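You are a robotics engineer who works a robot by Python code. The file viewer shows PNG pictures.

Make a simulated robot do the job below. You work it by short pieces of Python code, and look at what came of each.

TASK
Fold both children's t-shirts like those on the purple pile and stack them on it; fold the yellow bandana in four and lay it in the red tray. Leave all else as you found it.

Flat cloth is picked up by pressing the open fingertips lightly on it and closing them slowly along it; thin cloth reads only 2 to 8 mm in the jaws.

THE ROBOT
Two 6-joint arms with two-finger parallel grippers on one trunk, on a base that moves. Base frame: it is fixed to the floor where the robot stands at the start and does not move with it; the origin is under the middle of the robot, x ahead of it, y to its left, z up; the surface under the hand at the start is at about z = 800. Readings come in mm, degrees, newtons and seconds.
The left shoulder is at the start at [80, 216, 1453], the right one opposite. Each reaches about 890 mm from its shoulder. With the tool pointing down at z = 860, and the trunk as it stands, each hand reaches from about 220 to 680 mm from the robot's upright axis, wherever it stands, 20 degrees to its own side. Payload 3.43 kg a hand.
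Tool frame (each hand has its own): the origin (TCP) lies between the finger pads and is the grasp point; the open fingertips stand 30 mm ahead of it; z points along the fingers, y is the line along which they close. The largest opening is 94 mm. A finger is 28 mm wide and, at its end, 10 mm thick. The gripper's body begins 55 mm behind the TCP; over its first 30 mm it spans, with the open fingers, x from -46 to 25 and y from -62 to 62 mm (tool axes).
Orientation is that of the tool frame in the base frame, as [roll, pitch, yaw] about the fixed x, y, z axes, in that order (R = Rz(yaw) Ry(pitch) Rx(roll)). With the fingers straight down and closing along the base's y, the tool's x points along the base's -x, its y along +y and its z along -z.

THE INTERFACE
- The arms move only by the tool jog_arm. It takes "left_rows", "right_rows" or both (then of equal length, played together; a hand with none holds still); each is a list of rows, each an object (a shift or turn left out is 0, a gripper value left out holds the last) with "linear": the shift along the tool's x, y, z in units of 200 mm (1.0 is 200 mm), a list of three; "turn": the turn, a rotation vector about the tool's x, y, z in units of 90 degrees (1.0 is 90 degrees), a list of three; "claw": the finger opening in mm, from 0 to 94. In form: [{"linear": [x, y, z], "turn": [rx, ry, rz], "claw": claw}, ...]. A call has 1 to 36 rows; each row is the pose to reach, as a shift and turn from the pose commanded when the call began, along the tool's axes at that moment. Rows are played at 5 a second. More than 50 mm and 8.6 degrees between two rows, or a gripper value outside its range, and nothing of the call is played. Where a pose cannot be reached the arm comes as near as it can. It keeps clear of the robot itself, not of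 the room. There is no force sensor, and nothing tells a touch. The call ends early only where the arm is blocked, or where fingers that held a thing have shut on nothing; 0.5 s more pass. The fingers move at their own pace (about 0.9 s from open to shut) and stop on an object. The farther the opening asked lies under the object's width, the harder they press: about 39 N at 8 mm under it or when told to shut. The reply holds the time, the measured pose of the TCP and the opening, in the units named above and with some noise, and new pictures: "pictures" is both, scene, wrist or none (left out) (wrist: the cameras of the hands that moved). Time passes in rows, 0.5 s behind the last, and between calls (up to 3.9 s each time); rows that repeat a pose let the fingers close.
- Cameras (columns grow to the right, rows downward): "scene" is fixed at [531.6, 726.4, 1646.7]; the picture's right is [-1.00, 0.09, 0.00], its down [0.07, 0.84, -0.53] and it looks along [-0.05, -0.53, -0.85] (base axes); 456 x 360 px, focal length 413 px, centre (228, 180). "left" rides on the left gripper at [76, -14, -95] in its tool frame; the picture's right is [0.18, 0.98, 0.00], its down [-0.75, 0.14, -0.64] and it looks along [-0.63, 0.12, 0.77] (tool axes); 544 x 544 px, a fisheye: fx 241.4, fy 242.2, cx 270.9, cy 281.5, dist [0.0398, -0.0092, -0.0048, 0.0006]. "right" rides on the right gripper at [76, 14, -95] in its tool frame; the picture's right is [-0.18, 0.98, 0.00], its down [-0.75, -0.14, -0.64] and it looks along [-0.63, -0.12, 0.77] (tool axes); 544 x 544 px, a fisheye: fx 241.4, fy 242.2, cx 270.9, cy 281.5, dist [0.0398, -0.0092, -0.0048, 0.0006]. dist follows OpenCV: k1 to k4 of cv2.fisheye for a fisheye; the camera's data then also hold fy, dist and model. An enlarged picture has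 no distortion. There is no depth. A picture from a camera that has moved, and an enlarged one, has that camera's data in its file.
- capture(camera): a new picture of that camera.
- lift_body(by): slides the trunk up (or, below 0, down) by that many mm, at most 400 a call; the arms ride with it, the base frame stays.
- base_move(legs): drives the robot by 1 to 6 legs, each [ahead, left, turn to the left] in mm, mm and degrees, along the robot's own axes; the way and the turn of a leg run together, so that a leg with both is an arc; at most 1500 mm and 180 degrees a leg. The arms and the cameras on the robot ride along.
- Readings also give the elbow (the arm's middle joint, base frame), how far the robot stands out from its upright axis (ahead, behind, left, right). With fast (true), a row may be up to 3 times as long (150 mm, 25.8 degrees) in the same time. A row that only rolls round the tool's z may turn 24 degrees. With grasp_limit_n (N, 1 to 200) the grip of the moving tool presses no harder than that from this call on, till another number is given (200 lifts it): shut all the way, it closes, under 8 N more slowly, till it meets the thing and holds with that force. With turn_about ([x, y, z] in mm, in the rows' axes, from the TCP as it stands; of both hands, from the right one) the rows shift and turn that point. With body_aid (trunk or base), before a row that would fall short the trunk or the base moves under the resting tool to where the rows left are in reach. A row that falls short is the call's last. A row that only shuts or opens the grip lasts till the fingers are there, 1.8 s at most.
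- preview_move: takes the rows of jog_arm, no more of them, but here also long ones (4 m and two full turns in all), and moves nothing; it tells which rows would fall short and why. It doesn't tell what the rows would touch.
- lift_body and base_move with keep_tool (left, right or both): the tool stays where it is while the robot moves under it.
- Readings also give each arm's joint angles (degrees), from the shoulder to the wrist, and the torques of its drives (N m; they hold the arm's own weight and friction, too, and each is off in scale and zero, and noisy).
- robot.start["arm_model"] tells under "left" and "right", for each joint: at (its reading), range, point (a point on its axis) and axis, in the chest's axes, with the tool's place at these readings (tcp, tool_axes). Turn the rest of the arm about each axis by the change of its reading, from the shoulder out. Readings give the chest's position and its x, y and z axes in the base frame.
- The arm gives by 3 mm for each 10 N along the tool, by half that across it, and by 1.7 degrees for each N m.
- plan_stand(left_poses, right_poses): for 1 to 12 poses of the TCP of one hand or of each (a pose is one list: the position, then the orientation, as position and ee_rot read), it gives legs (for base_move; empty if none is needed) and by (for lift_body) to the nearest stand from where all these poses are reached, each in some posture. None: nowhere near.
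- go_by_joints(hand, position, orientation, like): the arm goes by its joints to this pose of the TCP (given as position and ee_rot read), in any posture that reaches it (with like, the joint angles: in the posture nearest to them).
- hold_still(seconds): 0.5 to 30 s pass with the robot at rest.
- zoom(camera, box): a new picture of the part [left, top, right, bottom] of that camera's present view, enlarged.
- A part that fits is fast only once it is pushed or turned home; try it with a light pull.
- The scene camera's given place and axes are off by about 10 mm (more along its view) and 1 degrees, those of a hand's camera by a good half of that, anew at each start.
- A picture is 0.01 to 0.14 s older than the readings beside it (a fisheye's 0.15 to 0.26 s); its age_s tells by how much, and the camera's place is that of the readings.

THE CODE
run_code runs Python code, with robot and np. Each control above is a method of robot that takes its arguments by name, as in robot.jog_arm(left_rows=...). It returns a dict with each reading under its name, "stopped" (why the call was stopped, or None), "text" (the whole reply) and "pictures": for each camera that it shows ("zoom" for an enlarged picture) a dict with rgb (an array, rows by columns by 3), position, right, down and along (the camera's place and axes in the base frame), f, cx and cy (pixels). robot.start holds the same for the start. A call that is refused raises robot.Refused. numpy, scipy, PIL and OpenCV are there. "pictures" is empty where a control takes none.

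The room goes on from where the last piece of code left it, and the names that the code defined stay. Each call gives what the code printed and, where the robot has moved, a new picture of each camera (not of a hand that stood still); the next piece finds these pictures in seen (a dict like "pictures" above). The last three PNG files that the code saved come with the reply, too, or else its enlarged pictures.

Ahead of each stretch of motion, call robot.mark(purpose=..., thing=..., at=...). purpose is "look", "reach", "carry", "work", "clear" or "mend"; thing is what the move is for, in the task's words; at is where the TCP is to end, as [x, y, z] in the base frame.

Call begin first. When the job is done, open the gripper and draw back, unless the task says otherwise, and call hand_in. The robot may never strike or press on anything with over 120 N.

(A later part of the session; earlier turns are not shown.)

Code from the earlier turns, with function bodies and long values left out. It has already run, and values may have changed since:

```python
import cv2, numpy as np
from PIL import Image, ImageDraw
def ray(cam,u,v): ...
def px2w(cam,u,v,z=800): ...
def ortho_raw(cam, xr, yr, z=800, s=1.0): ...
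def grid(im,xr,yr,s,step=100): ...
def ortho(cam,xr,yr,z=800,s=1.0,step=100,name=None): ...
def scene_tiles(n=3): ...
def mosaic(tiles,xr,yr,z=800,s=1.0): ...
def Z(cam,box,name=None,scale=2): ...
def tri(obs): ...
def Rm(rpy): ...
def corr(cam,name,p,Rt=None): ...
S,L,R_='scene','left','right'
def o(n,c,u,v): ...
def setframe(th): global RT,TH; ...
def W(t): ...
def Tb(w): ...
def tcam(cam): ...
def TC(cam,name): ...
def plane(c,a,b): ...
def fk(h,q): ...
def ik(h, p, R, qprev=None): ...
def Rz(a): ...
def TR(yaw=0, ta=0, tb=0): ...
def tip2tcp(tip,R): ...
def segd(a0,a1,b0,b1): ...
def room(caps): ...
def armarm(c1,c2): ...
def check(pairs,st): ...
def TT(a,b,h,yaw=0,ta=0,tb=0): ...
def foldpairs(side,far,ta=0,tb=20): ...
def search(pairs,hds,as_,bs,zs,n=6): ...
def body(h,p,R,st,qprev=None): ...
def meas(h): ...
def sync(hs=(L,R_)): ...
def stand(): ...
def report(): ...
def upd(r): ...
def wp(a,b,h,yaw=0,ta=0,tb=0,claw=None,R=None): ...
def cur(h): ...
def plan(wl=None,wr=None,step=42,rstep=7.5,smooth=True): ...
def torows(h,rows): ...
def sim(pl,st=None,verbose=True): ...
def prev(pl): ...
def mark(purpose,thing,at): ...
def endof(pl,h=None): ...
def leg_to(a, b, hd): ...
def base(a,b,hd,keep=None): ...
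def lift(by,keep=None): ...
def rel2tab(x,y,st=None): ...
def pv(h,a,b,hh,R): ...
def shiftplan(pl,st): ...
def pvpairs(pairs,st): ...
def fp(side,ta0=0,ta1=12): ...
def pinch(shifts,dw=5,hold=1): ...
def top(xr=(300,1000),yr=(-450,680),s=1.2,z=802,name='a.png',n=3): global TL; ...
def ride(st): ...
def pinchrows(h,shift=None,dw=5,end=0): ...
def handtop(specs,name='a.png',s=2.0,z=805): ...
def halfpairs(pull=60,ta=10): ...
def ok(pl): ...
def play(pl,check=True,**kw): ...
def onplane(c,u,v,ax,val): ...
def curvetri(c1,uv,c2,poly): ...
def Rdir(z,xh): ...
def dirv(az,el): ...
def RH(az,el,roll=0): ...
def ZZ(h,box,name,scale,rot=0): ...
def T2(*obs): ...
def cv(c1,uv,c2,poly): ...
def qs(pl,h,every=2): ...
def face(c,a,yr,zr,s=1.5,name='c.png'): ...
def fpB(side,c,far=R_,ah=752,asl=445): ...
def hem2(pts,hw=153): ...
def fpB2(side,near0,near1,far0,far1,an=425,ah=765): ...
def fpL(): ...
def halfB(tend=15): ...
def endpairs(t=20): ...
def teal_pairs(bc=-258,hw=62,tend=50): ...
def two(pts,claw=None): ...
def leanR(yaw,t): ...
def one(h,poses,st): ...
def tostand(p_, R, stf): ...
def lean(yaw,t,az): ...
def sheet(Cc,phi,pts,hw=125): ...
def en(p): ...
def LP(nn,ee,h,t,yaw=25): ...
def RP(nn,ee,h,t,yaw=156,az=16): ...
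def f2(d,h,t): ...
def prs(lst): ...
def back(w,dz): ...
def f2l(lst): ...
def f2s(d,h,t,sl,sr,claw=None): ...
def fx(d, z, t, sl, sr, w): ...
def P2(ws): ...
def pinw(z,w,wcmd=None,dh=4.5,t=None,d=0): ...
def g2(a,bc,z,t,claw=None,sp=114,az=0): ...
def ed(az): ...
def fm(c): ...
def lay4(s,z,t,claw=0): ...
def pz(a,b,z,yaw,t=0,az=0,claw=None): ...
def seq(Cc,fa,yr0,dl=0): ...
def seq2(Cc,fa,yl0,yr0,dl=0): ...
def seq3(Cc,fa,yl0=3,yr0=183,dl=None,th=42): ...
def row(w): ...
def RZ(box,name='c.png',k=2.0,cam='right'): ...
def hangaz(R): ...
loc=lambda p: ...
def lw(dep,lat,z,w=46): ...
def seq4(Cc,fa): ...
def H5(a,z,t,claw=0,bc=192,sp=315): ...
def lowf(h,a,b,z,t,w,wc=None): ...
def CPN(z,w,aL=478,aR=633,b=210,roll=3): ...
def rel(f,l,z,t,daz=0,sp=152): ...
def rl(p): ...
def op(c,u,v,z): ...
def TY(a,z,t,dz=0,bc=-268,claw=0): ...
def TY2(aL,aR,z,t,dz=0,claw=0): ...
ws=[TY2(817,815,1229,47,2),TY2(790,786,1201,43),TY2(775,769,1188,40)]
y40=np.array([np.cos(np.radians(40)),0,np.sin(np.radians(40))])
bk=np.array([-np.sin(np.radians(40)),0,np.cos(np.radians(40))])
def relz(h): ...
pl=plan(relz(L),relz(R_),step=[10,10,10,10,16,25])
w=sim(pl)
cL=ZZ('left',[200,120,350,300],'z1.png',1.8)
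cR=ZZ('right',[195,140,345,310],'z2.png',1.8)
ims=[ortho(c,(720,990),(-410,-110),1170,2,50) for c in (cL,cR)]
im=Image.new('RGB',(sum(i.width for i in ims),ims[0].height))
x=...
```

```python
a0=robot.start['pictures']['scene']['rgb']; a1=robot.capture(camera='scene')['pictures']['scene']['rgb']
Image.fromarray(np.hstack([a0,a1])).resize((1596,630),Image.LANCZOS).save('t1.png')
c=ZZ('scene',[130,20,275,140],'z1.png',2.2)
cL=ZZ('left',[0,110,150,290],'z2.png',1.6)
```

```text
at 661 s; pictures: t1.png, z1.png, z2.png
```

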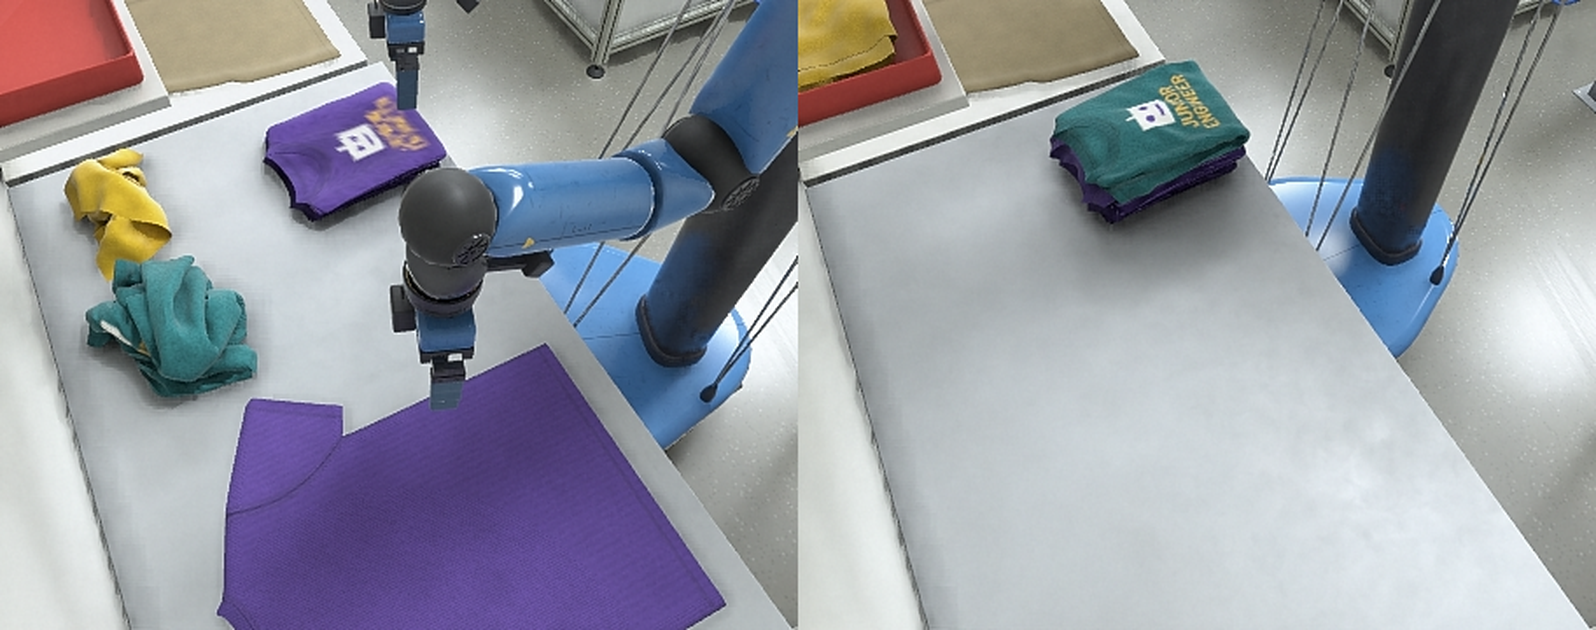

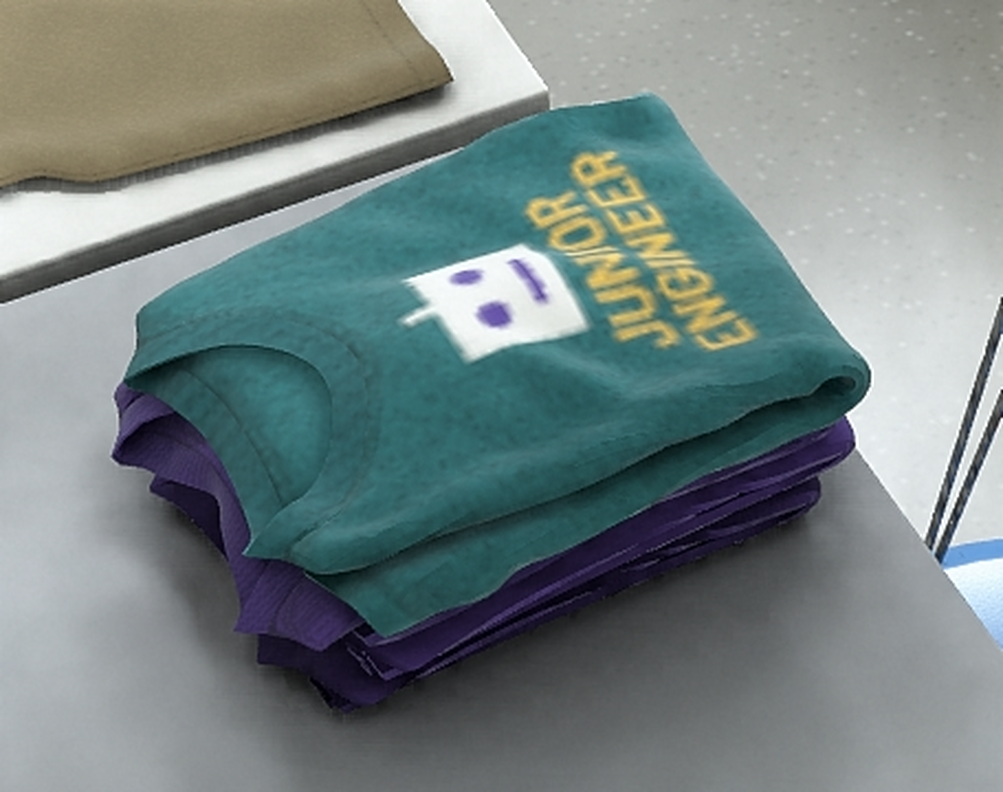

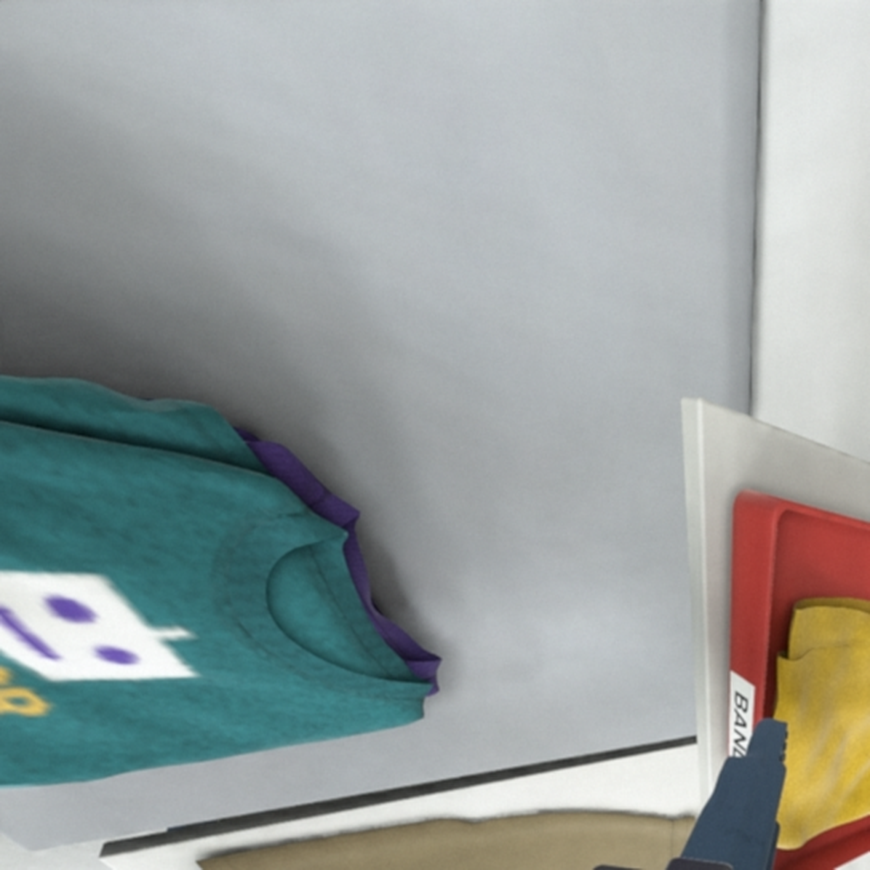

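```python
ws=[TY(620,1305,56,0,-266,80)]
pl=plan([a for a,b in ws],[b for a,b in ws],step=30); w=sim(pl)
assert w['reach'][0]>2 and ok(pl)
mark('clear','yellow bandana',endof(pl,L)); play(pl); report()
cL=ZZ('left',[130,60,400,330],'z1.png',1.5)
```

```text
4 rows {'reach': (11.7, 'right', 0, 'j6'), 'room': (68, 'left', 0, 'shelf/6'), 'arms': (62, 0), 'dq': (6.1, 'left', 1)}
t 662.4 stand [ 1.6800e+01 -2.5920e+02 -5.0000e-01  1.4782e+03] stopped None
  left tip [ 617.4 -192.2 1306.6] err [-2.7 -2.2  1.5] ang 0.3 open 79.6 q [-24.0, 25.0, 0.0, 130.0, -21.0, -100.0, -80.0] tq [-1.61, 19.17, -0.78, 3.47, -0.12, 1.6, -0.15]
  right tip [ 617.8 -344.5 1305.6] err [-2.2 -2.6  0.5] ang 0.2 open 79.8 q [-22.0, 25.0, 0.0, 130.0, -18.0, -100.0, -81.0] tq [-0.5, 14.4, 0.01, 5.94, 0.1, 1.29, 0.09]
at 662 s; pictures: scene, right, left, z1.png
```

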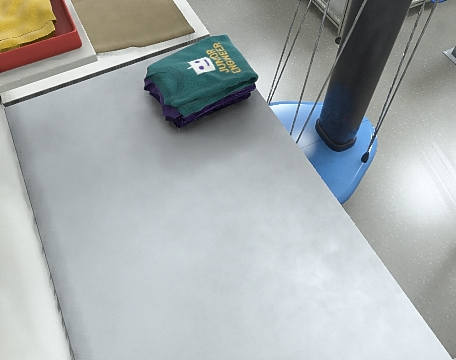

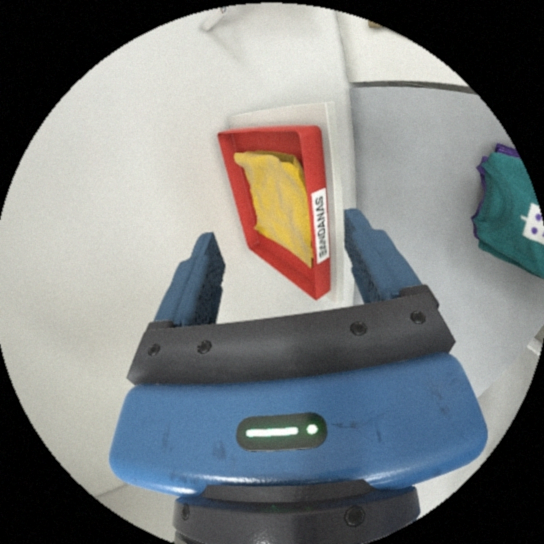

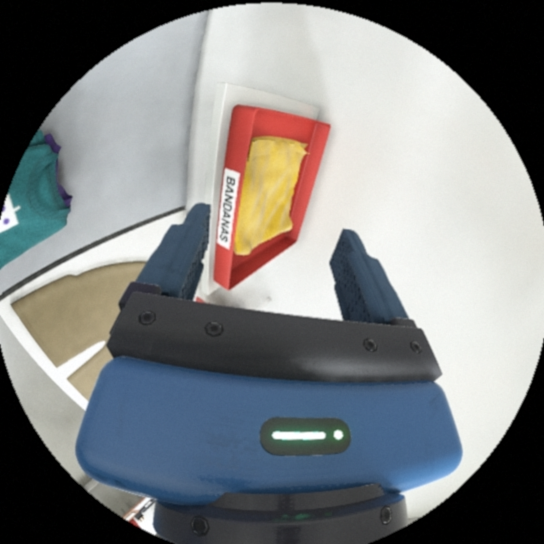

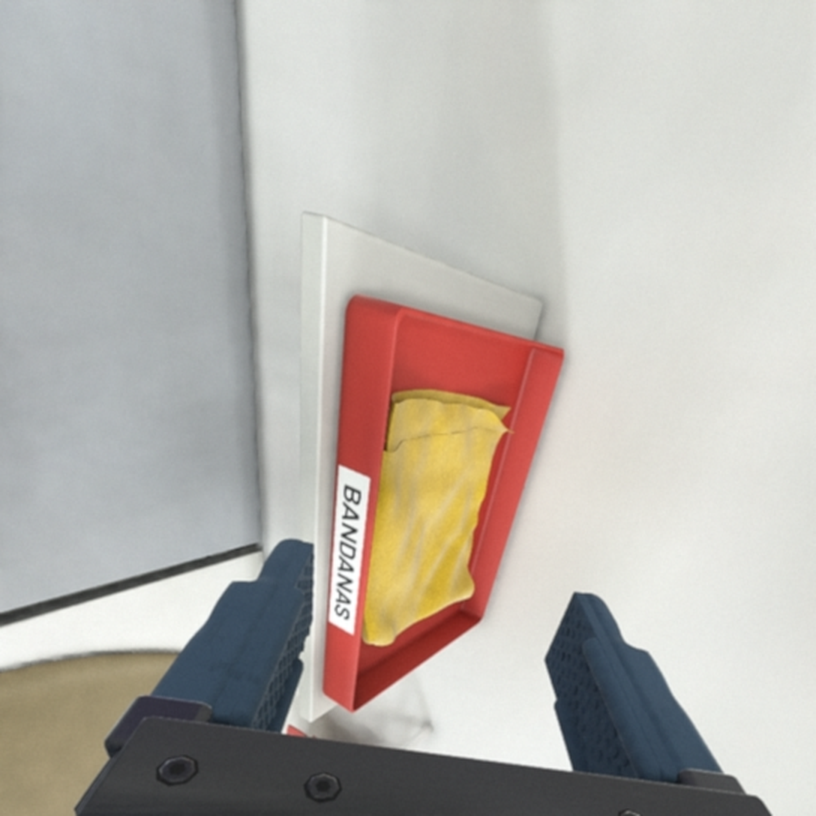

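Request:
hand_in()

```text
Handed in.
```

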